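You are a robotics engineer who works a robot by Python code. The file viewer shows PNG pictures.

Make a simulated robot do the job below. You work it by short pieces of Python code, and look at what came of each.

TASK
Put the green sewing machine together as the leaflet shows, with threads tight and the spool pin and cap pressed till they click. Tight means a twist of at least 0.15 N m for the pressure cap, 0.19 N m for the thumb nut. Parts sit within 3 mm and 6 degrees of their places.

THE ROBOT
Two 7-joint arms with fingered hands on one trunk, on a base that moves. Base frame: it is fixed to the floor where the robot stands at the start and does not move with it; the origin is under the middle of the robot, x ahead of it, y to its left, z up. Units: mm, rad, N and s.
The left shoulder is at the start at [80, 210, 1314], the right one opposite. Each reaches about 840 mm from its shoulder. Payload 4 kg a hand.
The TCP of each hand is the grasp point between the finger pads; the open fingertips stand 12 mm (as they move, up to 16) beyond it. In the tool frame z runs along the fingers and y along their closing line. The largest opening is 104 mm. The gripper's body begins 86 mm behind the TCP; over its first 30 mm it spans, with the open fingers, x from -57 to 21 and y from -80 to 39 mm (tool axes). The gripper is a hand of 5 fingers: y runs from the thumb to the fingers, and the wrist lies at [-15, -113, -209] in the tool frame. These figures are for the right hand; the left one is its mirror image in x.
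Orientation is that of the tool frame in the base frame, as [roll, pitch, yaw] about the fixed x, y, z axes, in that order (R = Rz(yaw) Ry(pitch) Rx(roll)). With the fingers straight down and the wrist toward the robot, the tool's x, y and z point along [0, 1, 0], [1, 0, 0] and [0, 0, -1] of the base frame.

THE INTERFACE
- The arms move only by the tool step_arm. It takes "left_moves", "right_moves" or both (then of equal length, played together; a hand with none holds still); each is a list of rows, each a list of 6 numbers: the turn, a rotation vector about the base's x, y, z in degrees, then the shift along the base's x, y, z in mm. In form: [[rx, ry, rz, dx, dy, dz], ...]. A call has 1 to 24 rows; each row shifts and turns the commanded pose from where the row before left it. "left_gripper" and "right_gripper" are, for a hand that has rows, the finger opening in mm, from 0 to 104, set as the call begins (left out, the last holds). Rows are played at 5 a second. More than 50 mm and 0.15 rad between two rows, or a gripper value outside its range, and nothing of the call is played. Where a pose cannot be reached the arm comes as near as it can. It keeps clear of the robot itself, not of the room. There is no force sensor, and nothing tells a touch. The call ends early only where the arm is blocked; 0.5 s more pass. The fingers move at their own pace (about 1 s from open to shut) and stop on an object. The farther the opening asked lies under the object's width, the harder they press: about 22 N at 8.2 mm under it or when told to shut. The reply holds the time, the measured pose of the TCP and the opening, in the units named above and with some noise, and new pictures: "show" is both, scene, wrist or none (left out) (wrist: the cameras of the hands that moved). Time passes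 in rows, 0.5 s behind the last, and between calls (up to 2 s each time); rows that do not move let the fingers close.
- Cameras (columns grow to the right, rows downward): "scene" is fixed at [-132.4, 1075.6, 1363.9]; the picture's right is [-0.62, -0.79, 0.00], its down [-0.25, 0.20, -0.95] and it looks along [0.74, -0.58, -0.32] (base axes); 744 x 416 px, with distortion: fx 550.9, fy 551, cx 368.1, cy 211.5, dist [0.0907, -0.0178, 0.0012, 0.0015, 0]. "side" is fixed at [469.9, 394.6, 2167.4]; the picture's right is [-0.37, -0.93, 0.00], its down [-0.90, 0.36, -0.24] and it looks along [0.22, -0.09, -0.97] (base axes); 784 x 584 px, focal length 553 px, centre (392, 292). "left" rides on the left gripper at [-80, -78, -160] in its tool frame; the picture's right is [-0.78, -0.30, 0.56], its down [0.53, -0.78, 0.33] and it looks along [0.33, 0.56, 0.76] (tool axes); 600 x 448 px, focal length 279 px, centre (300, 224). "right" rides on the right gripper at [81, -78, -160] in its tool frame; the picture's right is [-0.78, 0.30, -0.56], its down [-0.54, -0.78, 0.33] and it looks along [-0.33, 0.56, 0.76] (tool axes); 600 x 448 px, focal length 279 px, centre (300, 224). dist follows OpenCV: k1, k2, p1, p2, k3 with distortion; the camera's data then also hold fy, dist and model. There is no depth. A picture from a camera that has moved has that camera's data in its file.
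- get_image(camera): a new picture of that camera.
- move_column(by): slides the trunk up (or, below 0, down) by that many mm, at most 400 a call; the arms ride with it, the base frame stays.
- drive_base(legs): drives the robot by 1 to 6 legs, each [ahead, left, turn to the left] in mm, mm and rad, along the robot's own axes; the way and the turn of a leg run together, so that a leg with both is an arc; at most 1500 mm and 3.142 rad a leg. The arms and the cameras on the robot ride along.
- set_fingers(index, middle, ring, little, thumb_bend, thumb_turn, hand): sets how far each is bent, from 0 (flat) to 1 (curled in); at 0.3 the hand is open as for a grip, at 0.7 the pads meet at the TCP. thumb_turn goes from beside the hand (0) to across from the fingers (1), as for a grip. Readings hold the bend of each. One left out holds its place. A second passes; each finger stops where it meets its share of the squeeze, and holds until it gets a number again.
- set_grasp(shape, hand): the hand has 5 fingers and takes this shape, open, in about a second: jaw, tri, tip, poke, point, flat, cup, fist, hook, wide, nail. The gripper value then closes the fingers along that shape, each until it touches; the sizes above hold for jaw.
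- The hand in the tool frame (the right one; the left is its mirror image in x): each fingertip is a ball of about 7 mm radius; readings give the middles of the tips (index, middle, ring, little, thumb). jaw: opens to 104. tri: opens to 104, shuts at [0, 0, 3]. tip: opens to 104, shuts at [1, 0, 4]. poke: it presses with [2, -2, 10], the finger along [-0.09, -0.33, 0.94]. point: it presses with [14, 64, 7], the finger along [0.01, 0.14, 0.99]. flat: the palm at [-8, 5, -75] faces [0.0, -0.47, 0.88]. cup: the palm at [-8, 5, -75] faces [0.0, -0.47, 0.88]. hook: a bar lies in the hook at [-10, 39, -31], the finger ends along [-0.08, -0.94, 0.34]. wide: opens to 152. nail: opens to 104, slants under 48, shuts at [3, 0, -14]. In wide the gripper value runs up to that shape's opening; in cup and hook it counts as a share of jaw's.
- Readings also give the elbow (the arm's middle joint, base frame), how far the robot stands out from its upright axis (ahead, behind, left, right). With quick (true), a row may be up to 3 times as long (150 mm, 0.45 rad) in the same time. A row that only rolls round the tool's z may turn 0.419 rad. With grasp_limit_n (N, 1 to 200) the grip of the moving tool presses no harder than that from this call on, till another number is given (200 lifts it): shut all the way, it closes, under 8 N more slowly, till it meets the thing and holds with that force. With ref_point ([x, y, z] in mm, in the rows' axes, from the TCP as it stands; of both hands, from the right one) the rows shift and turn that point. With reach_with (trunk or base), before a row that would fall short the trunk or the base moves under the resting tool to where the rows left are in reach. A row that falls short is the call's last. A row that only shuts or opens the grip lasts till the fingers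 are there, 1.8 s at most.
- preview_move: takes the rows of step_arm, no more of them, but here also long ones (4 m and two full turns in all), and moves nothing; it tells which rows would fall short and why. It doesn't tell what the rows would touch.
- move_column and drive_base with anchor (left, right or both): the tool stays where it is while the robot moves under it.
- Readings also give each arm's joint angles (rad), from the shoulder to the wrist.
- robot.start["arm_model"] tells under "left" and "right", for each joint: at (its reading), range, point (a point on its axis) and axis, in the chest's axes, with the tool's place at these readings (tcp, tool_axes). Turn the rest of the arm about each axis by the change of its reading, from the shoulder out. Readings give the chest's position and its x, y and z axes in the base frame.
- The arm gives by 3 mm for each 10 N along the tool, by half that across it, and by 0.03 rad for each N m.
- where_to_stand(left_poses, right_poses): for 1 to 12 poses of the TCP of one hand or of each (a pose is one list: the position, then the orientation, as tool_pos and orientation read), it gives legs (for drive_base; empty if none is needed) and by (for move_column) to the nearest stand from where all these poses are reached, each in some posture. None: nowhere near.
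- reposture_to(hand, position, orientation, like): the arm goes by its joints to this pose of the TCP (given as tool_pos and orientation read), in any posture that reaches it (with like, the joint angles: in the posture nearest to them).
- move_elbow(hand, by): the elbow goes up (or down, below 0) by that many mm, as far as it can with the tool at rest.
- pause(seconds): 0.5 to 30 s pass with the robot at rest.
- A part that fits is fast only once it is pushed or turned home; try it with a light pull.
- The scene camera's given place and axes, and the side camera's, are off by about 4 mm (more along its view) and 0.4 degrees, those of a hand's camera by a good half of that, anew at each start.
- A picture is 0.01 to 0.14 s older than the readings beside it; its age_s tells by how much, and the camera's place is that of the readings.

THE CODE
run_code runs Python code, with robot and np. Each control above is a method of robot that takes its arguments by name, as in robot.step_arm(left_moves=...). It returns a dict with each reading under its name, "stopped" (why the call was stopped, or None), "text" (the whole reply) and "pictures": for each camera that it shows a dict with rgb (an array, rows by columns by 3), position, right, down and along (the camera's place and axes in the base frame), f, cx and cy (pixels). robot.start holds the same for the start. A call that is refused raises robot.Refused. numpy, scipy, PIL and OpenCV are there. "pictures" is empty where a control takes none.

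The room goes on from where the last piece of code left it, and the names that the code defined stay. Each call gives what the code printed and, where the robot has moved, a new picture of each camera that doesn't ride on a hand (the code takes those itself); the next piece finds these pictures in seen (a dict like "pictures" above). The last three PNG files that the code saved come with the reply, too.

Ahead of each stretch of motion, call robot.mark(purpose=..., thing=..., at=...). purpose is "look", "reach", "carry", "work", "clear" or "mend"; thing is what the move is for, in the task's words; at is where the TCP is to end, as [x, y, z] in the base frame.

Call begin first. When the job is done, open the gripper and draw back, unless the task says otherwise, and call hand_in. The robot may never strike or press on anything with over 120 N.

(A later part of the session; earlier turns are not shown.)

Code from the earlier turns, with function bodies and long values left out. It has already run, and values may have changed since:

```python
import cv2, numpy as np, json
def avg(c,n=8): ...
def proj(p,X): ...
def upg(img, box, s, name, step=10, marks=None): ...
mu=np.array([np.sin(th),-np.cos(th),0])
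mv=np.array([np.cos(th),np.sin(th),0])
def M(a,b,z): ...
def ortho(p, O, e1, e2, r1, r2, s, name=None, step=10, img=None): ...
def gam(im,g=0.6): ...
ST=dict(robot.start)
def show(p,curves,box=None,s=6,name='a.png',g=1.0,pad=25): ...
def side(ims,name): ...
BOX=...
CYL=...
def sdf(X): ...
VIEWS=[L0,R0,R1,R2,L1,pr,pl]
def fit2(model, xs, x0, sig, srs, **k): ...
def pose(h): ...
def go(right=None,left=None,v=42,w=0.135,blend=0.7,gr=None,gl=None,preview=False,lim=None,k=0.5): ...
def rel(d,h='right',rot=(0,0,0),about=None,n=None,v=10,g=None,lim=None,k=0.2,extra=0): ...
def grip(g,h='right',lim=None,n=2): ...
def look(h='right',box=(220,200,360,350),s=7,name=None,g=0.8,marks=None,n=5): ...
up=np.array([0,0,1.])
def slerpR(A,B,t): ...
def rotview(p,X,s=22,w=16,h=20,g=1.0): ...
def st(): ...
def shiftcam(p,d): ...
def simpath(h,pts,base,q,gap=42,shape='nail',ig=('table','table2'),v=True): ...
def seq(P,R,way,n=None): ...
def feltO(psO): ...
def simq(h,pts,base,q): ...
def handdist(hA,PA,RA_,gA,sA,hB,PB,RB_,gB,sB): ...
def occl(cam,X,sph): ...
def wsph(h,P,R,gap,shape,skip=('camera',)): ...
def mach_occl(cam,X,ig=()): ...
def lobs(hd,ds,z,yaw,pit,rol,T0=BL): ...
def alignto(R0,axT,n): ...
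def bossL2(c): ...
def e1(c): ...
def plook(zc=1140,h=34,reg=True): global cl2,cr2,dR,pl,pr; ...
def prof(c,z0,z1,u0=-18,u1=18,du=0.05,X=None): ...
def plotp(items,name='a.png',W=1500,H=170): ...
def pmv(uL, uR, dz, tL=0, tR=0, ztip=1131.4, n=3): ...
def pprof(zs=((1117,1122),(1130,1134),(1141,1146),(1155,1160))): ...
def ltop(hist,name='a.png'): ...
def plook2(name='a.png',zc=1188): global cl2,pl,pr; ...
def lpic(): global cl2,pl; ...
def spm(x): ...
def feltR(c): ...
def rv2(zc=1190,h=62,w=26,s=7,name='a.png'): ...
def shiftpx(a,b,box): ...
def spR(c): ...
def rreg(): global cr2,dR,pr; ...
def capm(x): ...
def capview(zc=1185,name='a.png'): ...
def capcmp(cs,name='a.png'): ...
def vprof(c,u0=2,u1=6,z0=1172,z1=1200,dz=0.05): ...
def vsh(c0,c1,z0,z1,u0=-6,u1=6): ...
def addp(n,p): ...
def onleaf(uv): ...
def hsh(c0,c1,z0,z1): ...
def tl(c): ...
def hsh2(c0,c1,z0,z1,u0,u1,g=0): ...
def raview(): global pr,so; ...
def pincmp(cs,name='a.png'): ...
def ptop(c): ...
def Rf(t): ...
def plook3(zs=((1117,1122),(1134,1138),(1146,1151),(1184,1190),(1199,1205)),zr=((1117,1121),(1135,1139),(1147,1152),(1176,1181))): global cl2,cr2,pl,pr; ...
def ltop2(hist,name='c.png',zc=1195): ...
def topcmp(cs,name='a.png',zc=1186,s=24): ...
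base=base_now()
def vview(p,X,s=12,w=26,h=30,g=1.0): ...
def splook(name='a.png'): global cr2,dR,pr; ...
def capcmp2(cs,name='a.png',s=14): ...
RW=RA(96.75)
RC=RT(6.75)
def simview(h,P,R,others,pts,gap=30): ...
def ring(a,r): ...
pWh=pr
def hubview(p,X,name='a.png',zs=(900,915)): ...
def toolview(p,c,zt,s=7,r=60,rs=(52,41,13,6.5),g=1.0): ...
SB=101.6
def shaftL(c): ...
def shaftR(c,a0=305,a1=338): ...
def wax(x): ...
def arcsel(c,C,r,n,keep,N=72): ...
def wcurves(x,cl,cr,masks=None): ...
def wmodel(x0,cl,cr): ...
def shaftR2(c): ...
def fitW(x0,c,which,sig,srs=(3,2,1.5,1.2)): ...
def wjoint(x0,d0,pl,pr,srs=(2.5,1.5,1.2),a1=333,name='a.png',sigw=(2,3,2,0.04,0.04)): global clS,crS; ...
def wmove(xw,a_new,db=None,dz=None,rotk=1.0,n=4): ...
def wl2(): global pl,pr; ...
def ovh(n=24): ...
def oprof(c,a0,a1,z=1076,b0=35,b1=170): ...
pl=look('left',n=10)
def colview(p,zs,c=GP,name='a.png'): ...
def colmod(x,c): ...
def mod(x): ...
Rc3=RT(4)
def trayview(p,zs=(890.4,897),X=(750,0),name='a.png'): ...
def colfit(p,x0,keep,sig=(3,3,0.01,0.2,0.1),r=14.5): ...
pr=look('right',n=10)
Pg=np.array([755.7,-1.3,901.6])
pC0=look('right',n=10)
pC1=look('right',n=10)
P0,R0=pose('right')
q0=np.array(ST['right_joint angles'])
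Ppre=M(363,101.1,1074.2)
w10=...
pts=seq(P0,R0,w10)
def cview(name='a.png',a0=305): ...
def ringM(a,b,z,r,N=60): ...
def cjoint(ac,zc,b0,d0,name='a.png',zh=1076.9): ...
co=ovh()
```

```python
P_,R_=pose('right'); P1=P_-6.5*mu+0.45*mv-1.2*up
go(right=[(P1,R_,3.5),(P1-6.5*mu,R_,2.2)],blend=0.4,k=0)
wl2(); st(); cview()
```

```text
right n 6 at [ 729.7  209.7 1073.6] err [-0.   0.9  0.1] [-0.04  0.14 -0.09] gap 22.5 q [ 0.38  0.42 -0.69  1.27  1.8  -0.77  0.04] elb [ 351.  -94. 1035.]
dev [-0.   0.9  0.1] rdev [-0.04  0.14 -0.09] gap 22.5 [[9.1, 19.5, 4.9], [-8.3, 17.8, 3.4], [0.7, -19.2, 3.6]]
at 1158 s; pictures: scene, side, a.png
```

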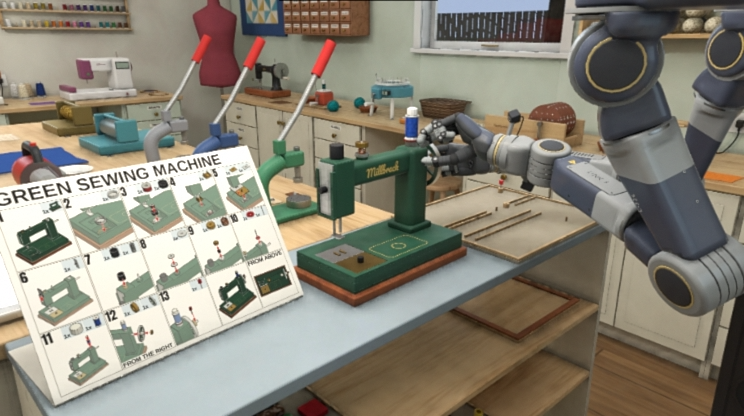

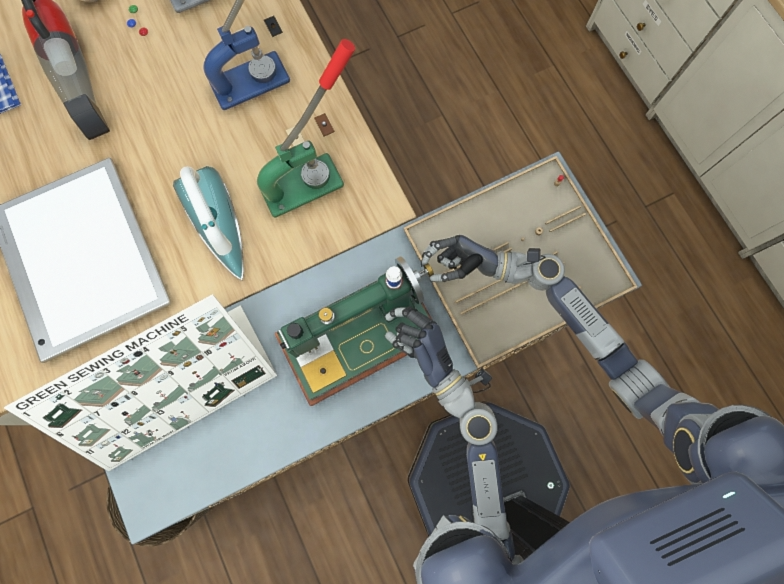

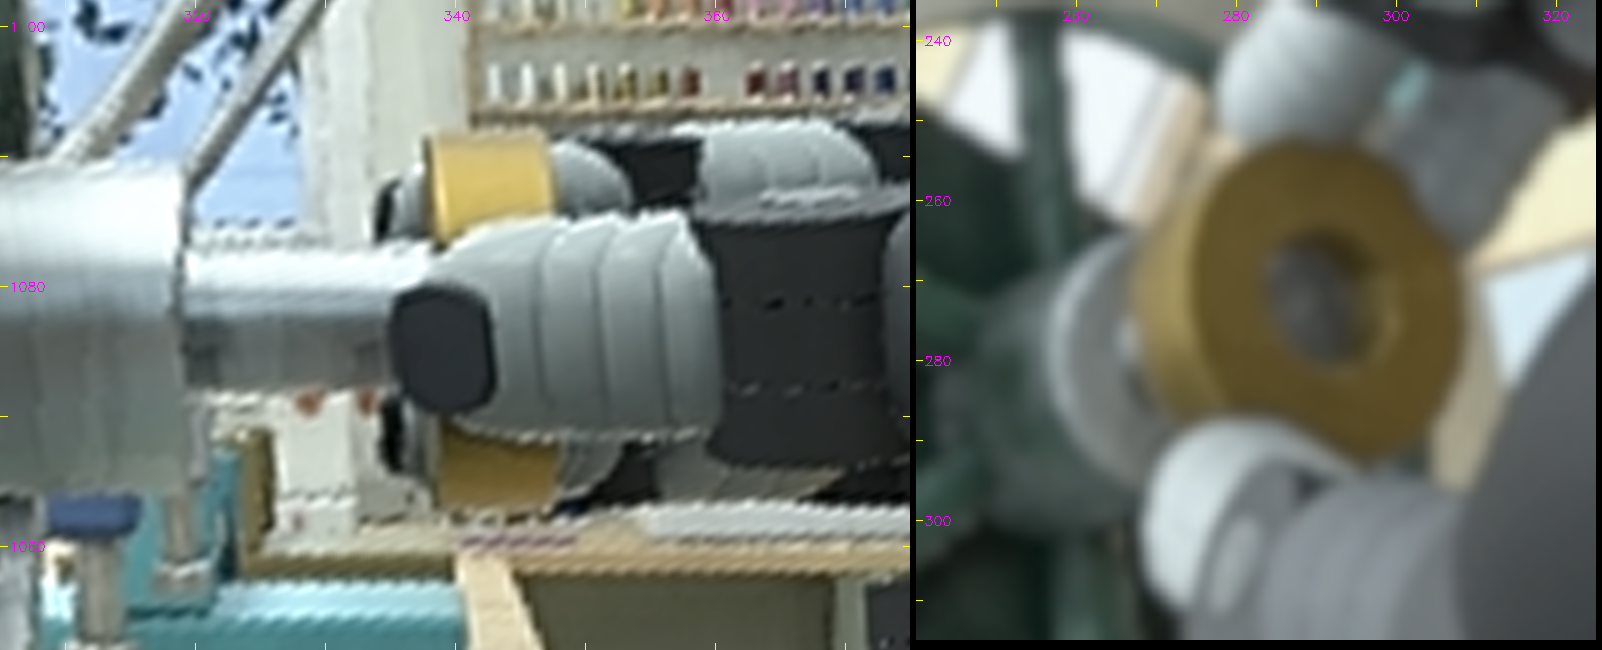

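```python
P_,R_=pose('right')
go(right=[(P_-4*mu+0.4*up,R_,3),(P_-16*mu+0.4*up,R_,5),(P_-20.6*mu+0.4*up,R_,2.5)],blend=0.4,k=0)
wl2(); st(); cview(a0=290)
```

```text
right n 7 at [ 727.4  228.8 1074.4] err [ 0.1 -0.4  0.5] [-0.05  0.1  -0.17] gap 22.5 q [ 0.36  0.43 -0.74  1.27  1.83 -0.7   0.04] elb [ 356.  -95. 1033.]
dev [ 0.1 -0.4  0.5] rdev [-0.05  0.1  -0.17] gap 22.5 [[8.0, 18.2, 3.9], [-8.3, 17.8, 3.4], [0.7, -19.2, 3.6]]
at 1160 s; pictures: scene, side, a.png
```

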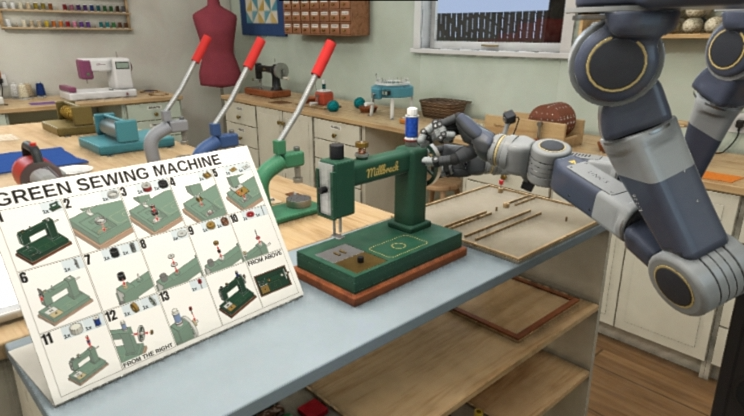

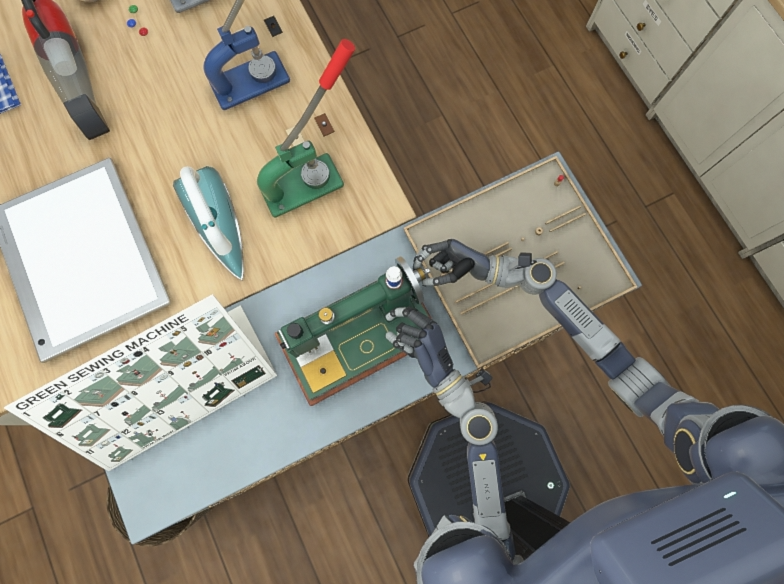

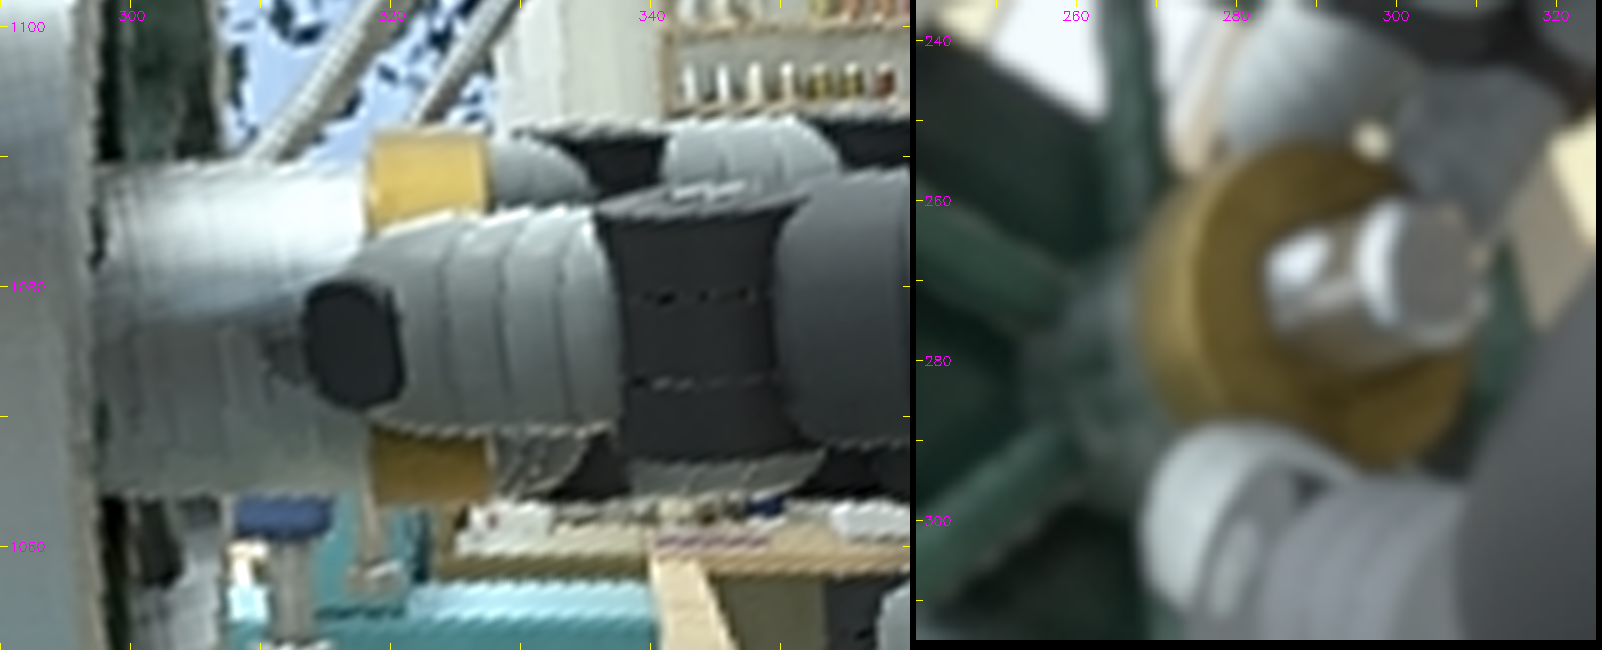

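```python
X=np.array([863,-196,905.]); ims=[]
for p in [VIEWS[i] for i in (31,33,286,287,41)]+[pWh]:
    im=rotview(p,X,s=12,w=13,h=28,g=0.85).copy()
    for z in (930,920,910,900,890): im[int((905+1.3*28-z)*12),::8]=(0,255,255)
    ims.append(im)
side(ims,'a.png')
print([ (np.degrees(np.arcsin(((p['position']-X)/np.linalg.norm(p['position']-X))[2])).round(),np.linalg.norm(p['position']-X).round()) for p in [VIEWS[i] for i in (31,33,286,287,41)]+[pWh]])
sc=avg('scene',16); side([upg(sc['rgb'],(488,165,518,200),20,None),upg(sc['rgb'],(155,295,225,360),11,None)],'b.png')
```

```text
[(np.float64(43.0), np.float64(253.0)), (np.float64(40.0), np.float64(261.0)), (np.float64(34.0), np.float64(248.0)), (np.float64(33.0), np.float64(245.0)), (np.float64(32.0), np.float64(332.0)), (np.float64(43.0), np.float64(334.0))]
at 1160 s; pictures: a.png, b.png
```

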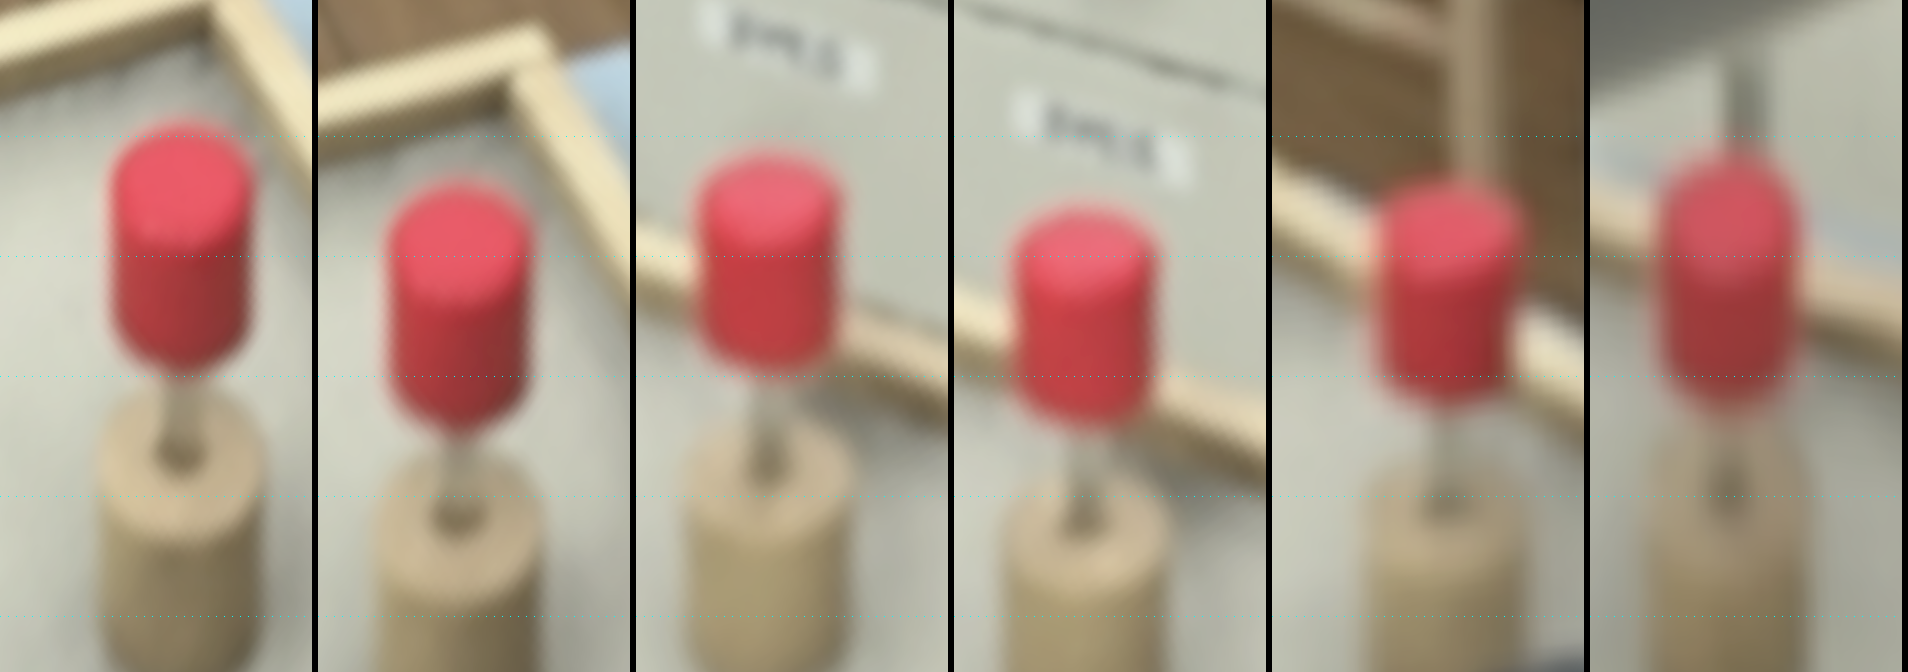

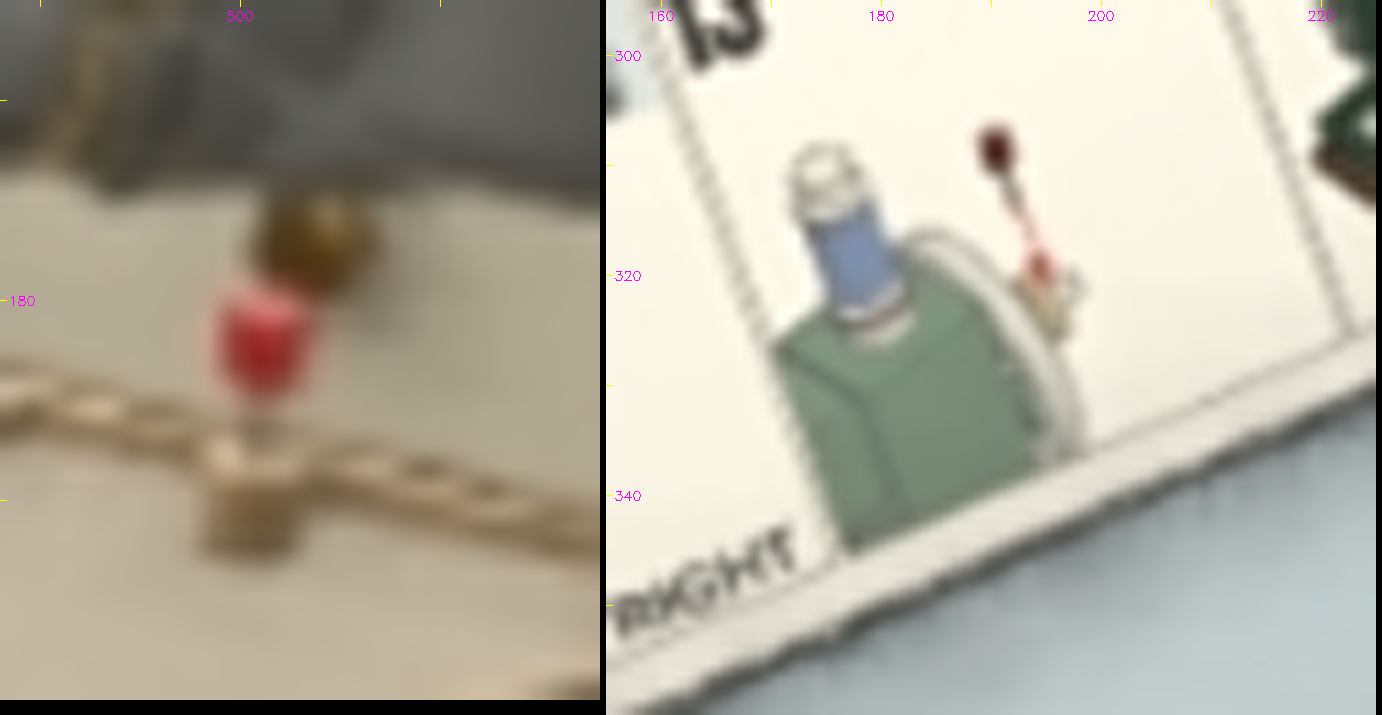

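```python
BOX['collarM']=(319,328,87,116,1063,1092)
P0,R0=pose('right'); q0=np.array(ST['right_joint angles'])
CT=np.array([863.3,-196,925.]); Pk=CT-RC@np.array([2.2,1.0,0.5]); Pkh=Pk+[0,0,34]
wr=[(P0+40*mu,R0,16),(M(440,112,1068),slerpR(R0,RC,0.3)),(Pkh+[-12,30,45],slerpR(R0,RC,0.9)),(Pkh,RC,25)]
pts=seq(P0,R0,wr); simpath('right',pts[3:],base,q0,36,'tri'); simq('right',pts,base,q0)
robot.mark(purpose='clear',thing='brass collar',at=[float(x) for x in P0+40*mu])
grip(36,n=1)
robot.mark(purpose='reach',thing='cotter pin',at=[float(x) for x in Pk])
go(right=wr)
wl2(); plC=pl
im=rotview(pr,np.r_[CT[:2],905],s=14,w=20,h=28,g=0.85).copy()
for z in (930,920,910,900,890): im[int((905+1.3*28-z)*14),::8]=(0,255,255)
im[::6,280]=(255,0,255)
side([im,gam(ortho(pl,M(0,101.6,0),mu,up,(305,355),(1058,1098),20),1.0)],'a.png')
```

```text
arm (126.5, 'j6', 'table', 0) hand (27.2, 'index', 'cotter', 14) ikerr 0.0001 margin 0.69 q [ 0.67  1.09 -1.02  0.72  1.   -0.91 -0.25] elb [ 451. -219. 1166.]
  max step [0.06 0.07 0.04 0.09 0.13 0.06 0.09] q1max 0.74 q6 -1.12 -0.72
gap 36.1 tips [9.2, 24.7, 3.5] [0.2, -26.6, 3.1] dev [-0.4  0.8  0.3]
right n 18 at [ 862.3 -198.1  958.5] err [-0.3  0.2 -1. ] [ 0.08  0.08 -0.16] gap 36.1 q [ 0.67  1.08 -0.98  0.74  0.97 -0.92 -0.24] elb [ 446. -216. 1161.]
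at 1166 s; pictures: scene, side, a.png
```

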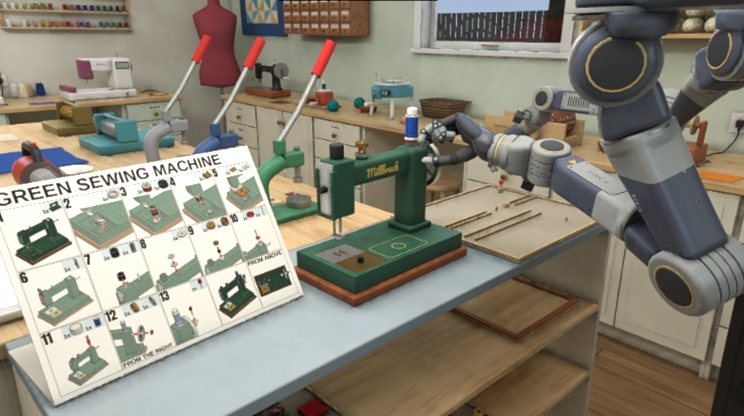

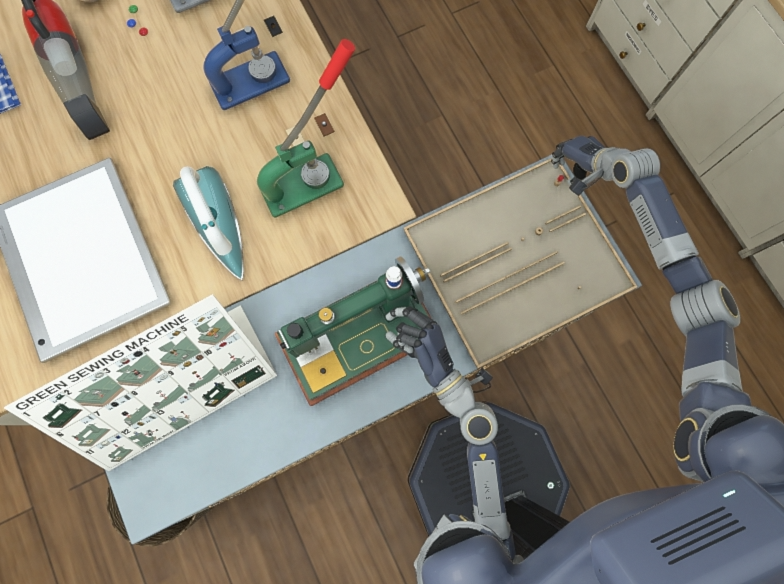

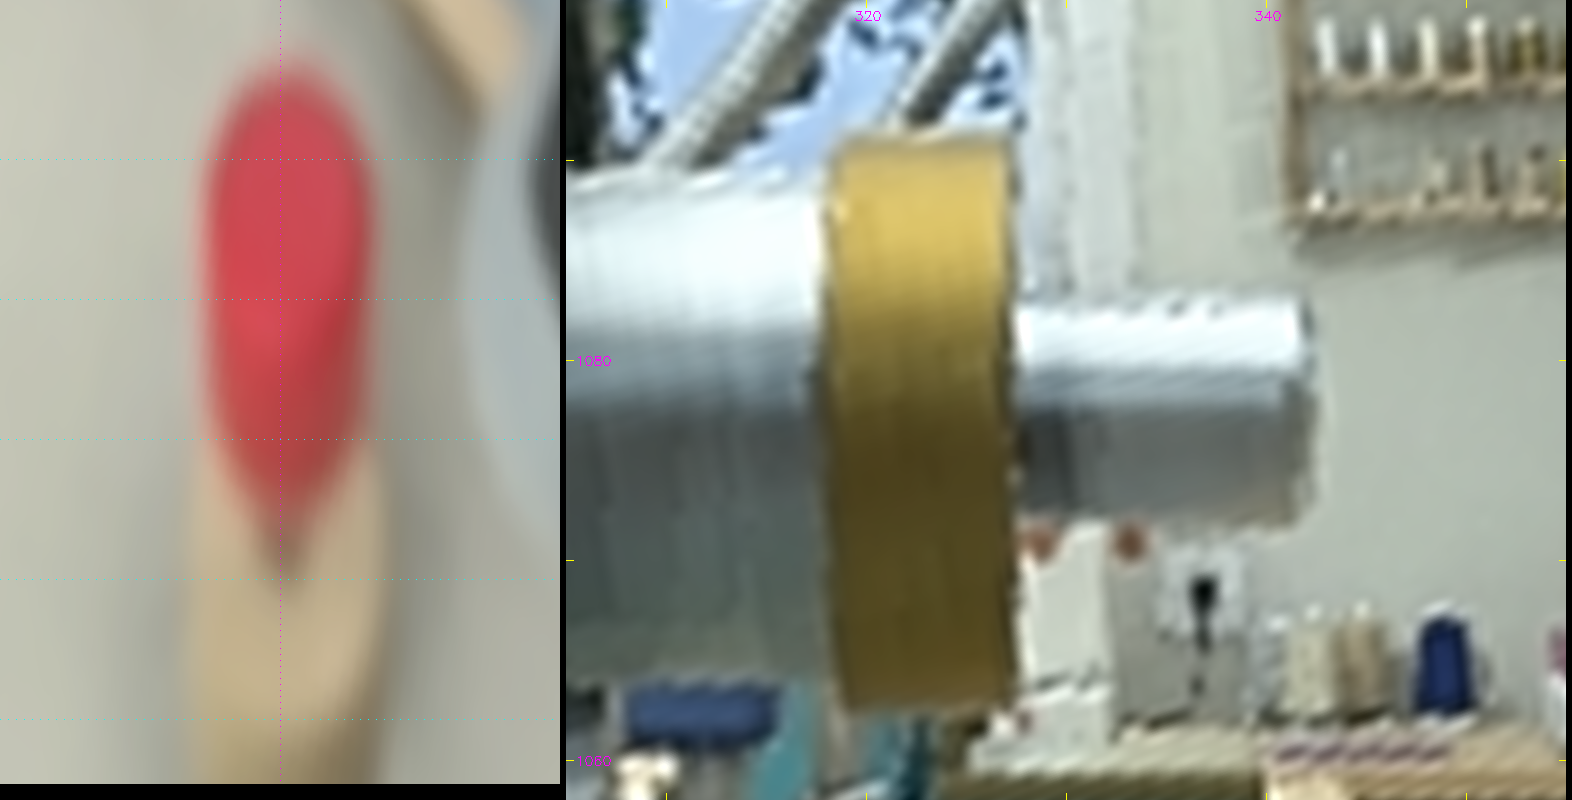

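```python
ims=[]
for z,r_ in ((888,7),(902,7),(925,6)):
    im=gam(ortho(pr,np.array([863.3,-196,z]),np.array([0,-1.,0]),np.array([1.,0,0]),(-20,20),(-20,20),14,step=10),0.9).copy()
    cv2.circle(im,(280,280),int(r_*14),(255,0,255),1); ims.append(im)
side(ims,'a.png'); print(pr['position'])
```

```text
[ 775.415 -127.469 1119.101]
at 1166 s; pictures: a.png
```

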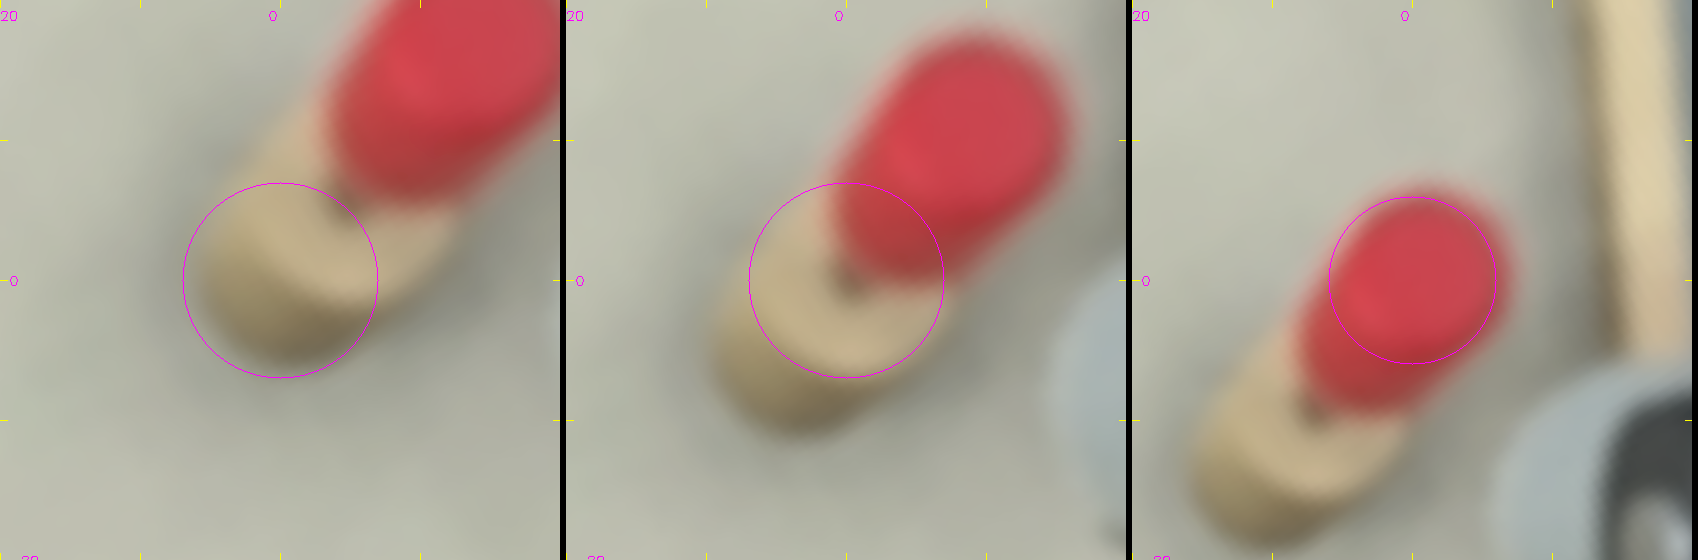

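```python
Pk=np.array([861.8,-199.5,924.8])
go(right=[(Pk+[0,0,12],RC,12),(Pk,RC,6)],gr=22,lim=10,blend=0.5)
pr=look('right',n=10); st()
side([toolview(pr,(2.2,2.5),z,s=14,r=28,rs=(6,),g=0.8) for z in (-0.2,4.8)],'a.png')
```

```text
right n 5 at [ 861.3 -198.3  924.9] err [-0.5  1.2  0.1] [ 0.06 -0.02 -0.08] gap 22.1 q [ 0.65  1.05 -1.    0.66  1.   -0.84 -0.29] elb [ 447. -209. 1156.]
dev [-0.2  0.6  0.1] rdev [ 0.03 -0.01 -0.04] gap 22.1 [[8.7, 17.7, 4.4], [-9.0, 18.2, 4.0], [-0.2, -19.0, 2.4]]
at 1167 s; pictures: scene, side, a.png
```

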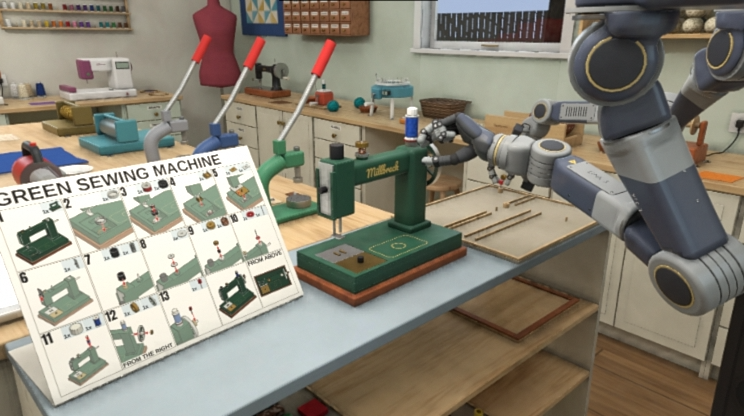

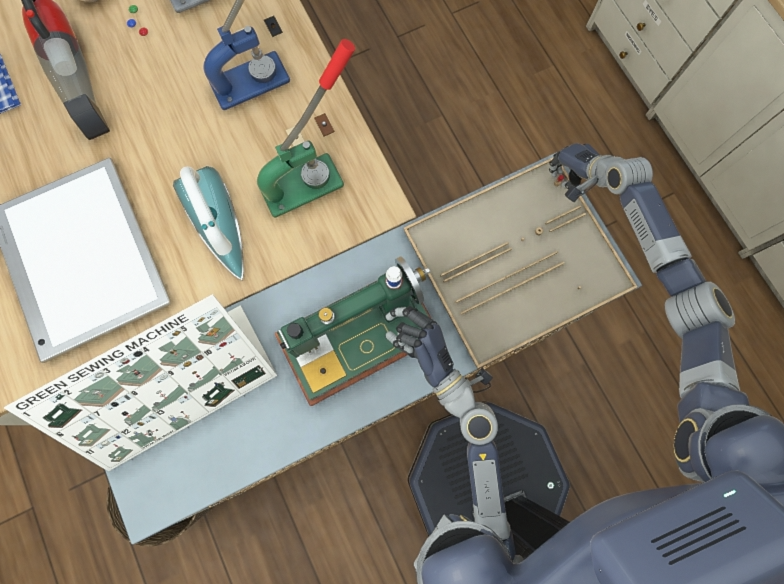

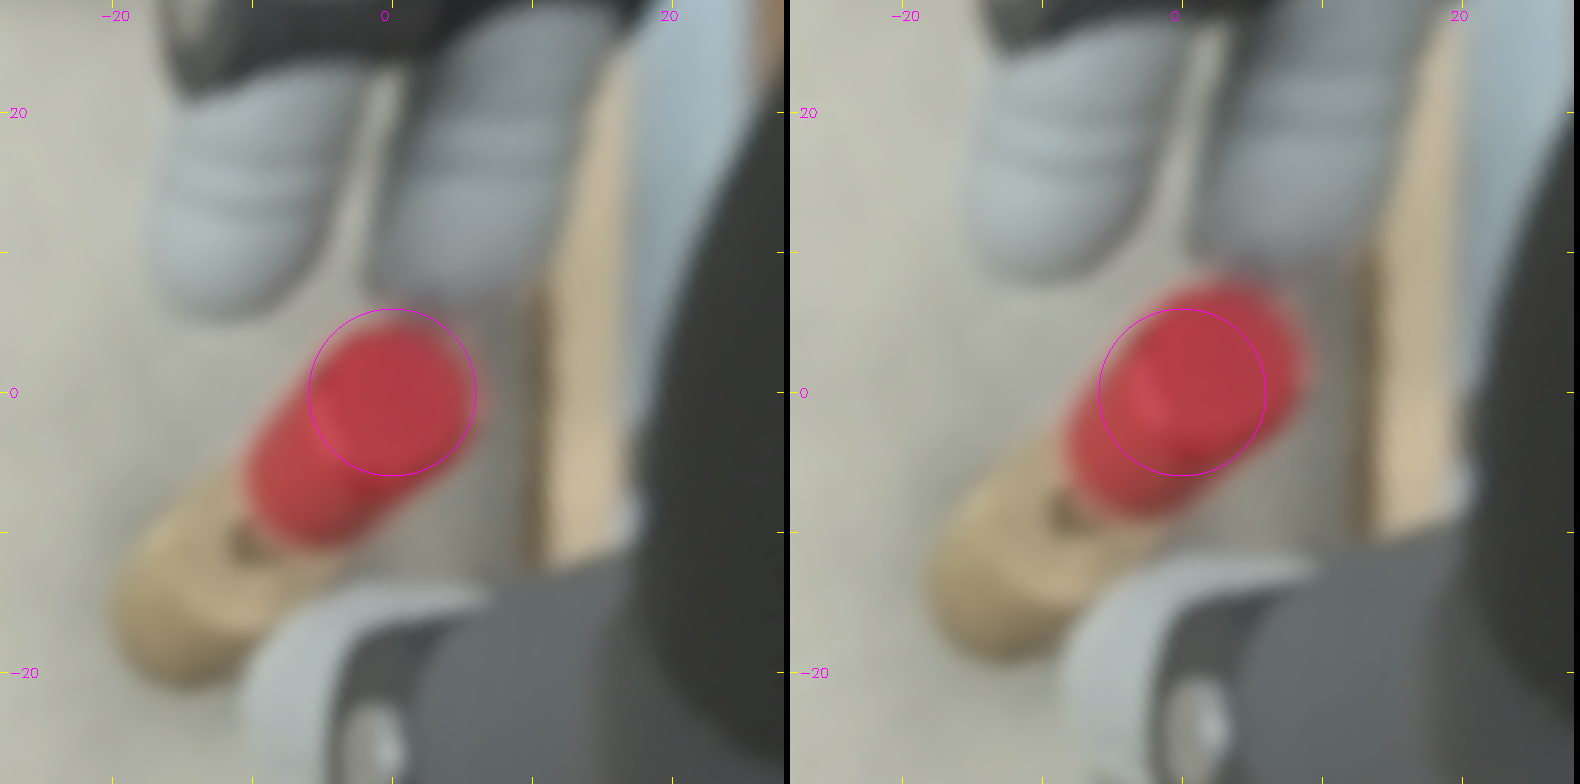

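```python
P0,R0=pose('right')
rel(-0.9*R0[:,0],n=1,k=0,g=14)
grip(2,lim=4.5,n=2)
pK0=look('right',n=10); st()
side([toolview(pK0,(2.9,1.8),z,s=14,r=28,rs=(6,),g=0.8) for z in (-0.2,4.8)],'a.png')
```

```text
est [ 861.7 -199.8  924.9] dev [-0.   1.  -0.1] [ 0.03 -0.01 -0.05] gap 16.4
gap 6.0 tips [9.5, 10.2, 3.8] [-0.5, -10.9, 2.7] dev [0.7 0.6 0.4]
dev [0.7 0.6 0.4] rdev [ 0.04  0.04 -0.07] gap 6.0 [[9.5, 10.2, 3.8], [-7.6, 9.1, 4.1], [-0.5, -10.9, 2.7]]
at 1169 s; pictures: scene, side, a.png
```

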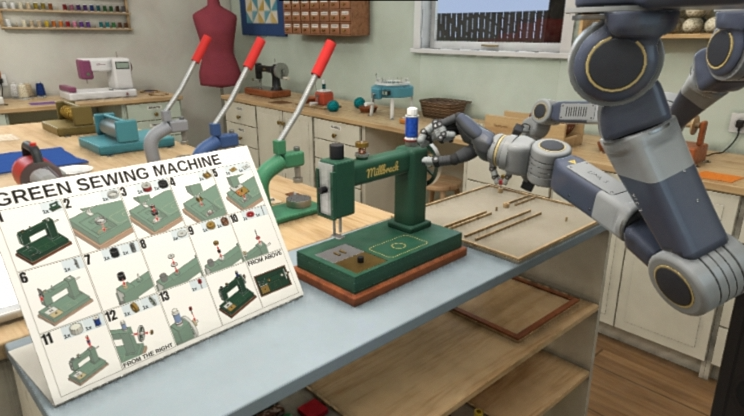

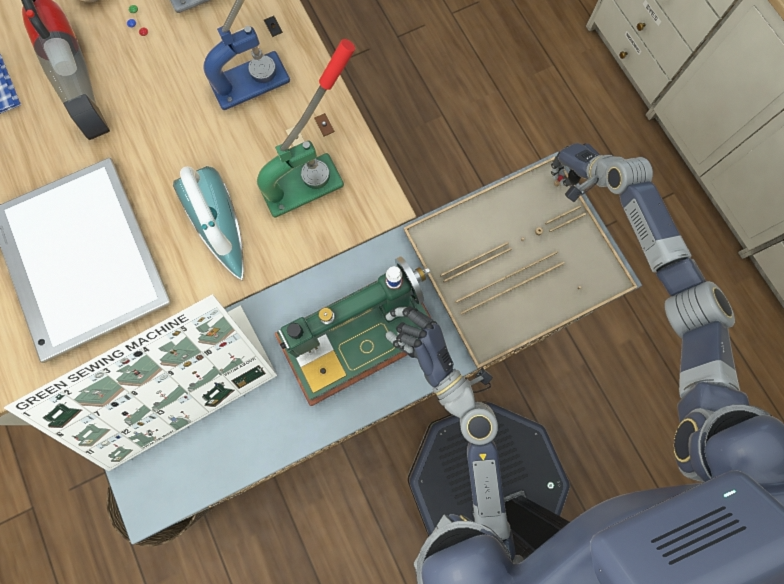

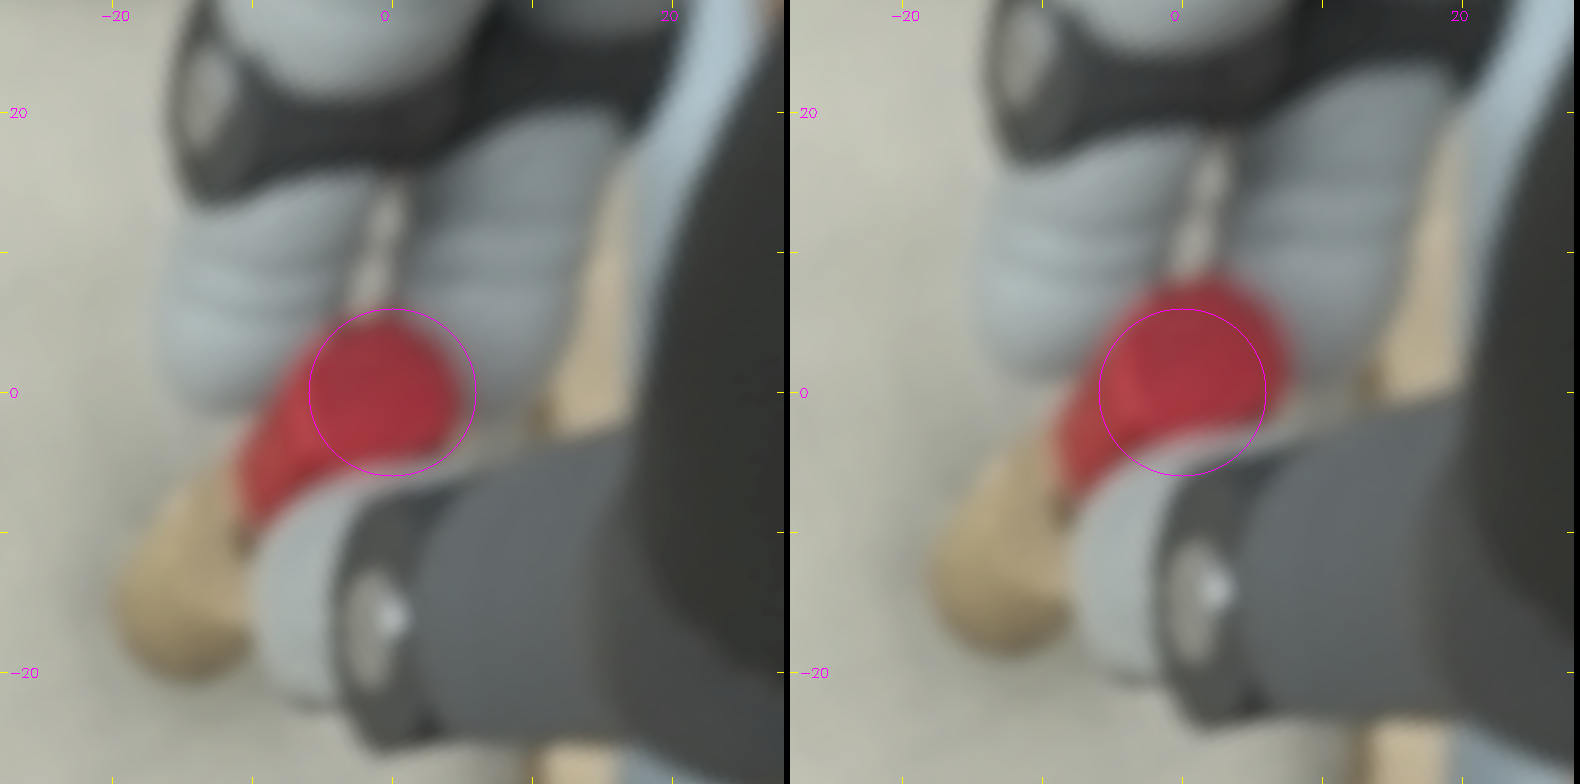

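```python
robot.mark(purpose='carry',thing='cotter pin',at=[float(x) for x in M(337,100,1103)])
P0,R0=pose('right')
go(right=[(P0+[0,0,16],R0,4.5),(P0+[0,0,28],R0,8)],blend=0.4,k=0)
pK1=look('right',n=10); st()
side([toolview(p,(2.9,1.8),-0.2,s=12,r=32,rs=(6,),g=0.8) for p in (pK0,pK1)],'a.png')
```

```text
right n 6 at [ 861.5 -199.5  953.8] err [-0.2  0.3  0.9] [ 0.05  0.01 -0.07] gap 5.8 q [ 0.67  1.08 -1.    0.73  0.98 -0.9  -0.25] elb [ 448. -216. 1163.]
dev [-0.2  0.3  0.9] rdev [ 0.05  0.01 -0.07] gap 5.8 [[9.5, 10.2, 3.8], [-8.3, 8.1, 3.8], [-0.7, -10.4, 2.3]]
at 1171 s; pictures: scene, side, a.png
```

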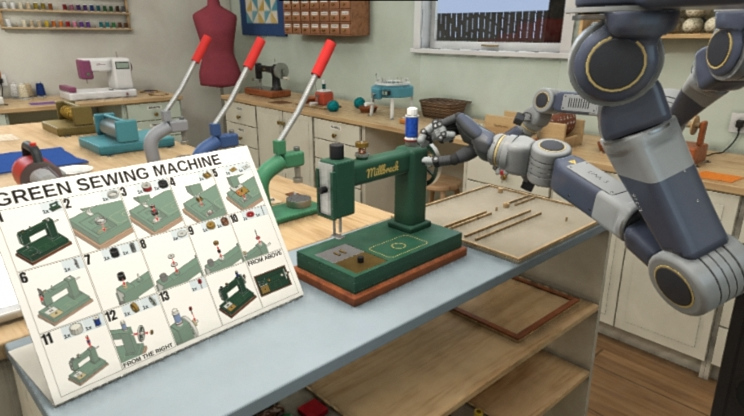

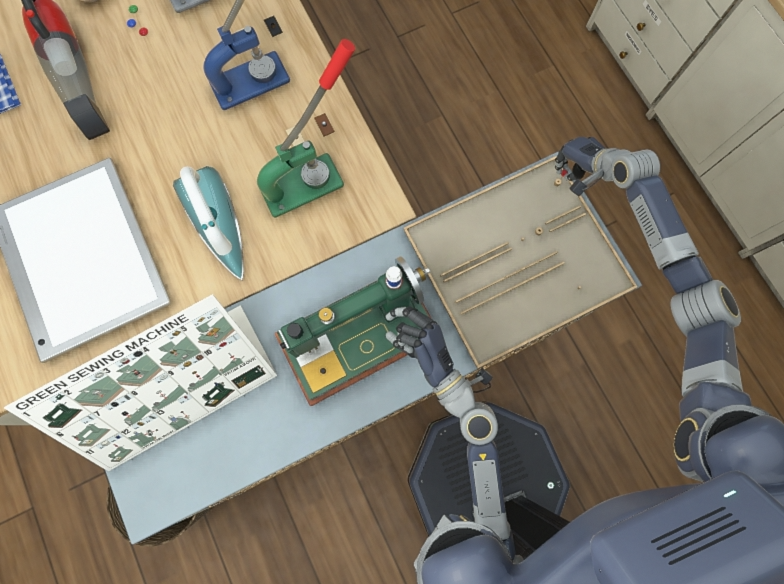

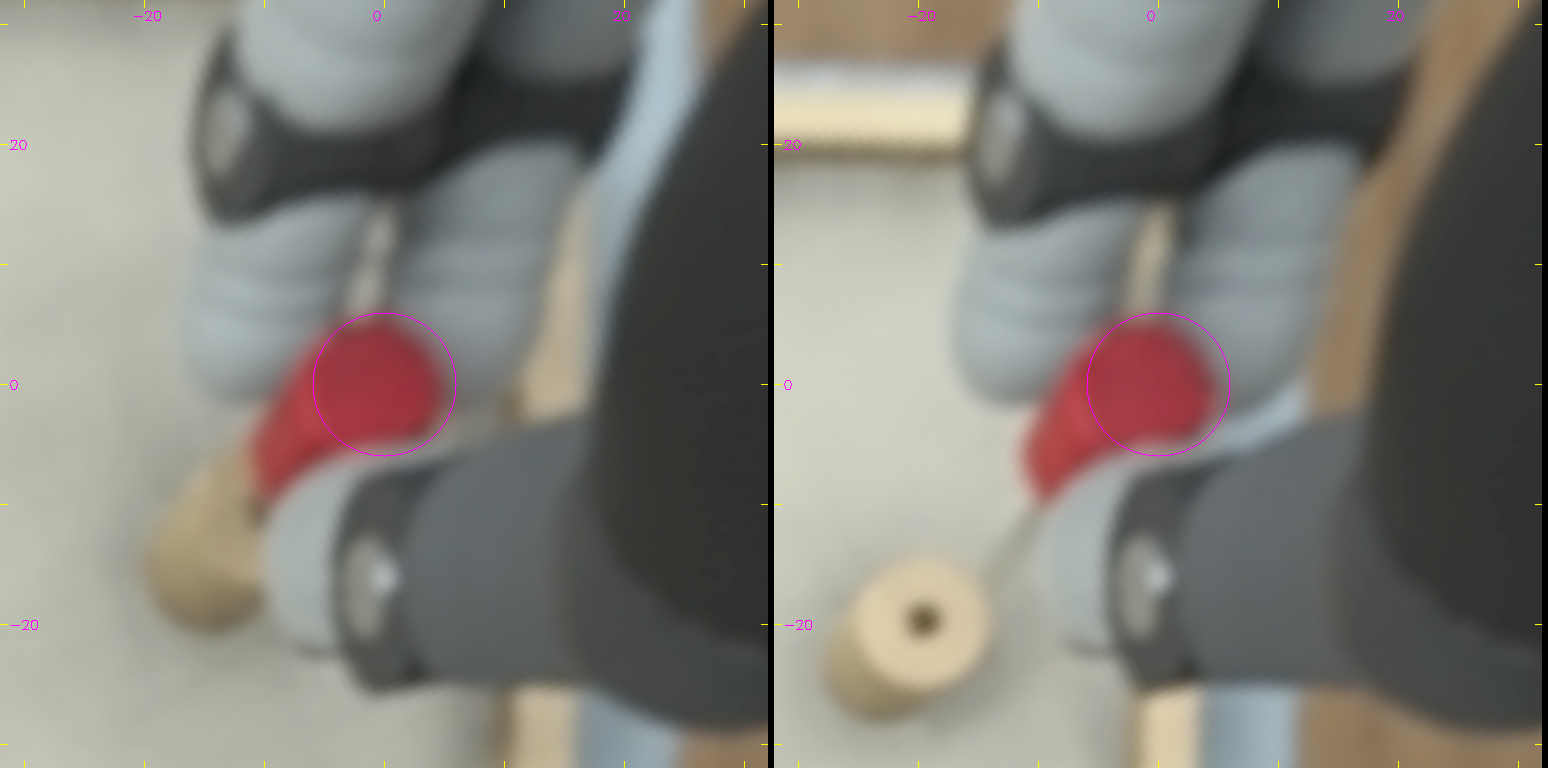

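```python
CYL.pop('cotter')
P0,R0=pose('right'); q0=np.array(ST['right_joint angles'])
Pho=M(334.5,101.6,1134)-RC@np.array([4.0,1.0,0])
w11=[(P0+[-15,40,70],RC),(M(385,108,1150),RC),(Pho+[0,-4,14],RC,25),(Pho,RC,8)]
pts=seq(P0,R0,w11); q=simpath('right',pts,base,q0,6,'tri'); simq('right',pts,base,q0)
print([round(min(d.min() for d in sdf(np.array([P+R@[4,1,38.]])).values())) for P,R in pts])
PLn,RLn=pose('left'); print(handdist('left',PLn,RLn,30,'tri','right',Pho-[0,0,34],RC,6,'tri'))
simpath('right',[(Pho-[0,0,z],RC) for z in (10,20,32)],base,q,6,'tri',ig=('collarM','hubM','shaft'))
go(right=w11,v=40)
wl2(); st()
def kview(name='a.png',z0=1066,z1=1142):
    side([gam(ortho(pl,M(0,101.6,0),mu,up,(310,356),(z0,z1),12),1.0),upg(gam(pr['rgb'],0.9),(235,255,305,325),12,None)],name)
kview()
```

```text
arm (90.5, 'j7', 'spool', 15) hand (22.4, 'thumb', 'wheelM', 15) ikerr 0.0001 margin 0.36 q [ 0.04  1.29 -1.11  1.41  0.63 -1.63  0.98] elb [ 542.  -73. 1222.]
  max step [0.1  0.04 0.02 0.14 0.05 0.09 0.13] q1max 0.72 q6 -1.65 -0.93
[47, 80, 107, 118, 129, 144, 163, 179, 141, 102, 67, 43, 29, 17, 10, 8]
[(51.4, 'index', 'thumb'), (52.6, 'others', 'camera'), (57.3, 'palm', 'camera'), (61.0, 'others', 'thumb')]
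arm (71.0, 'j7', 'spool', 2) hand (14.4, 'index', 'wheelM', 2) ikerr 0.0 margin 0.4 q [ 0.06  1.23 -1.15  1.41  0.58 -1.57  1.  ] elb [ 535.  -77. 1205.]
right n 17 at [ 725.7  220.7 1133.7] err [-1.6  0.3 -0.3] [ 0.06  0.03 -0.12] gap 2.8 q [ 0.04  1.3  -1.1   1.42  0.62 -1.64  0.98] elb [ 543.  -72. 1219.]
dev [-0.8  0.1 -0.2] rdev [ 0.03  0.02 -0.06] gap 2.8 [[8.9, 9.4, 4.7], [-9.3, 9.3, 4.0], [0.7, -11.5, 4.2]]
at 1175 s; pictures: scene, side, a.png
```

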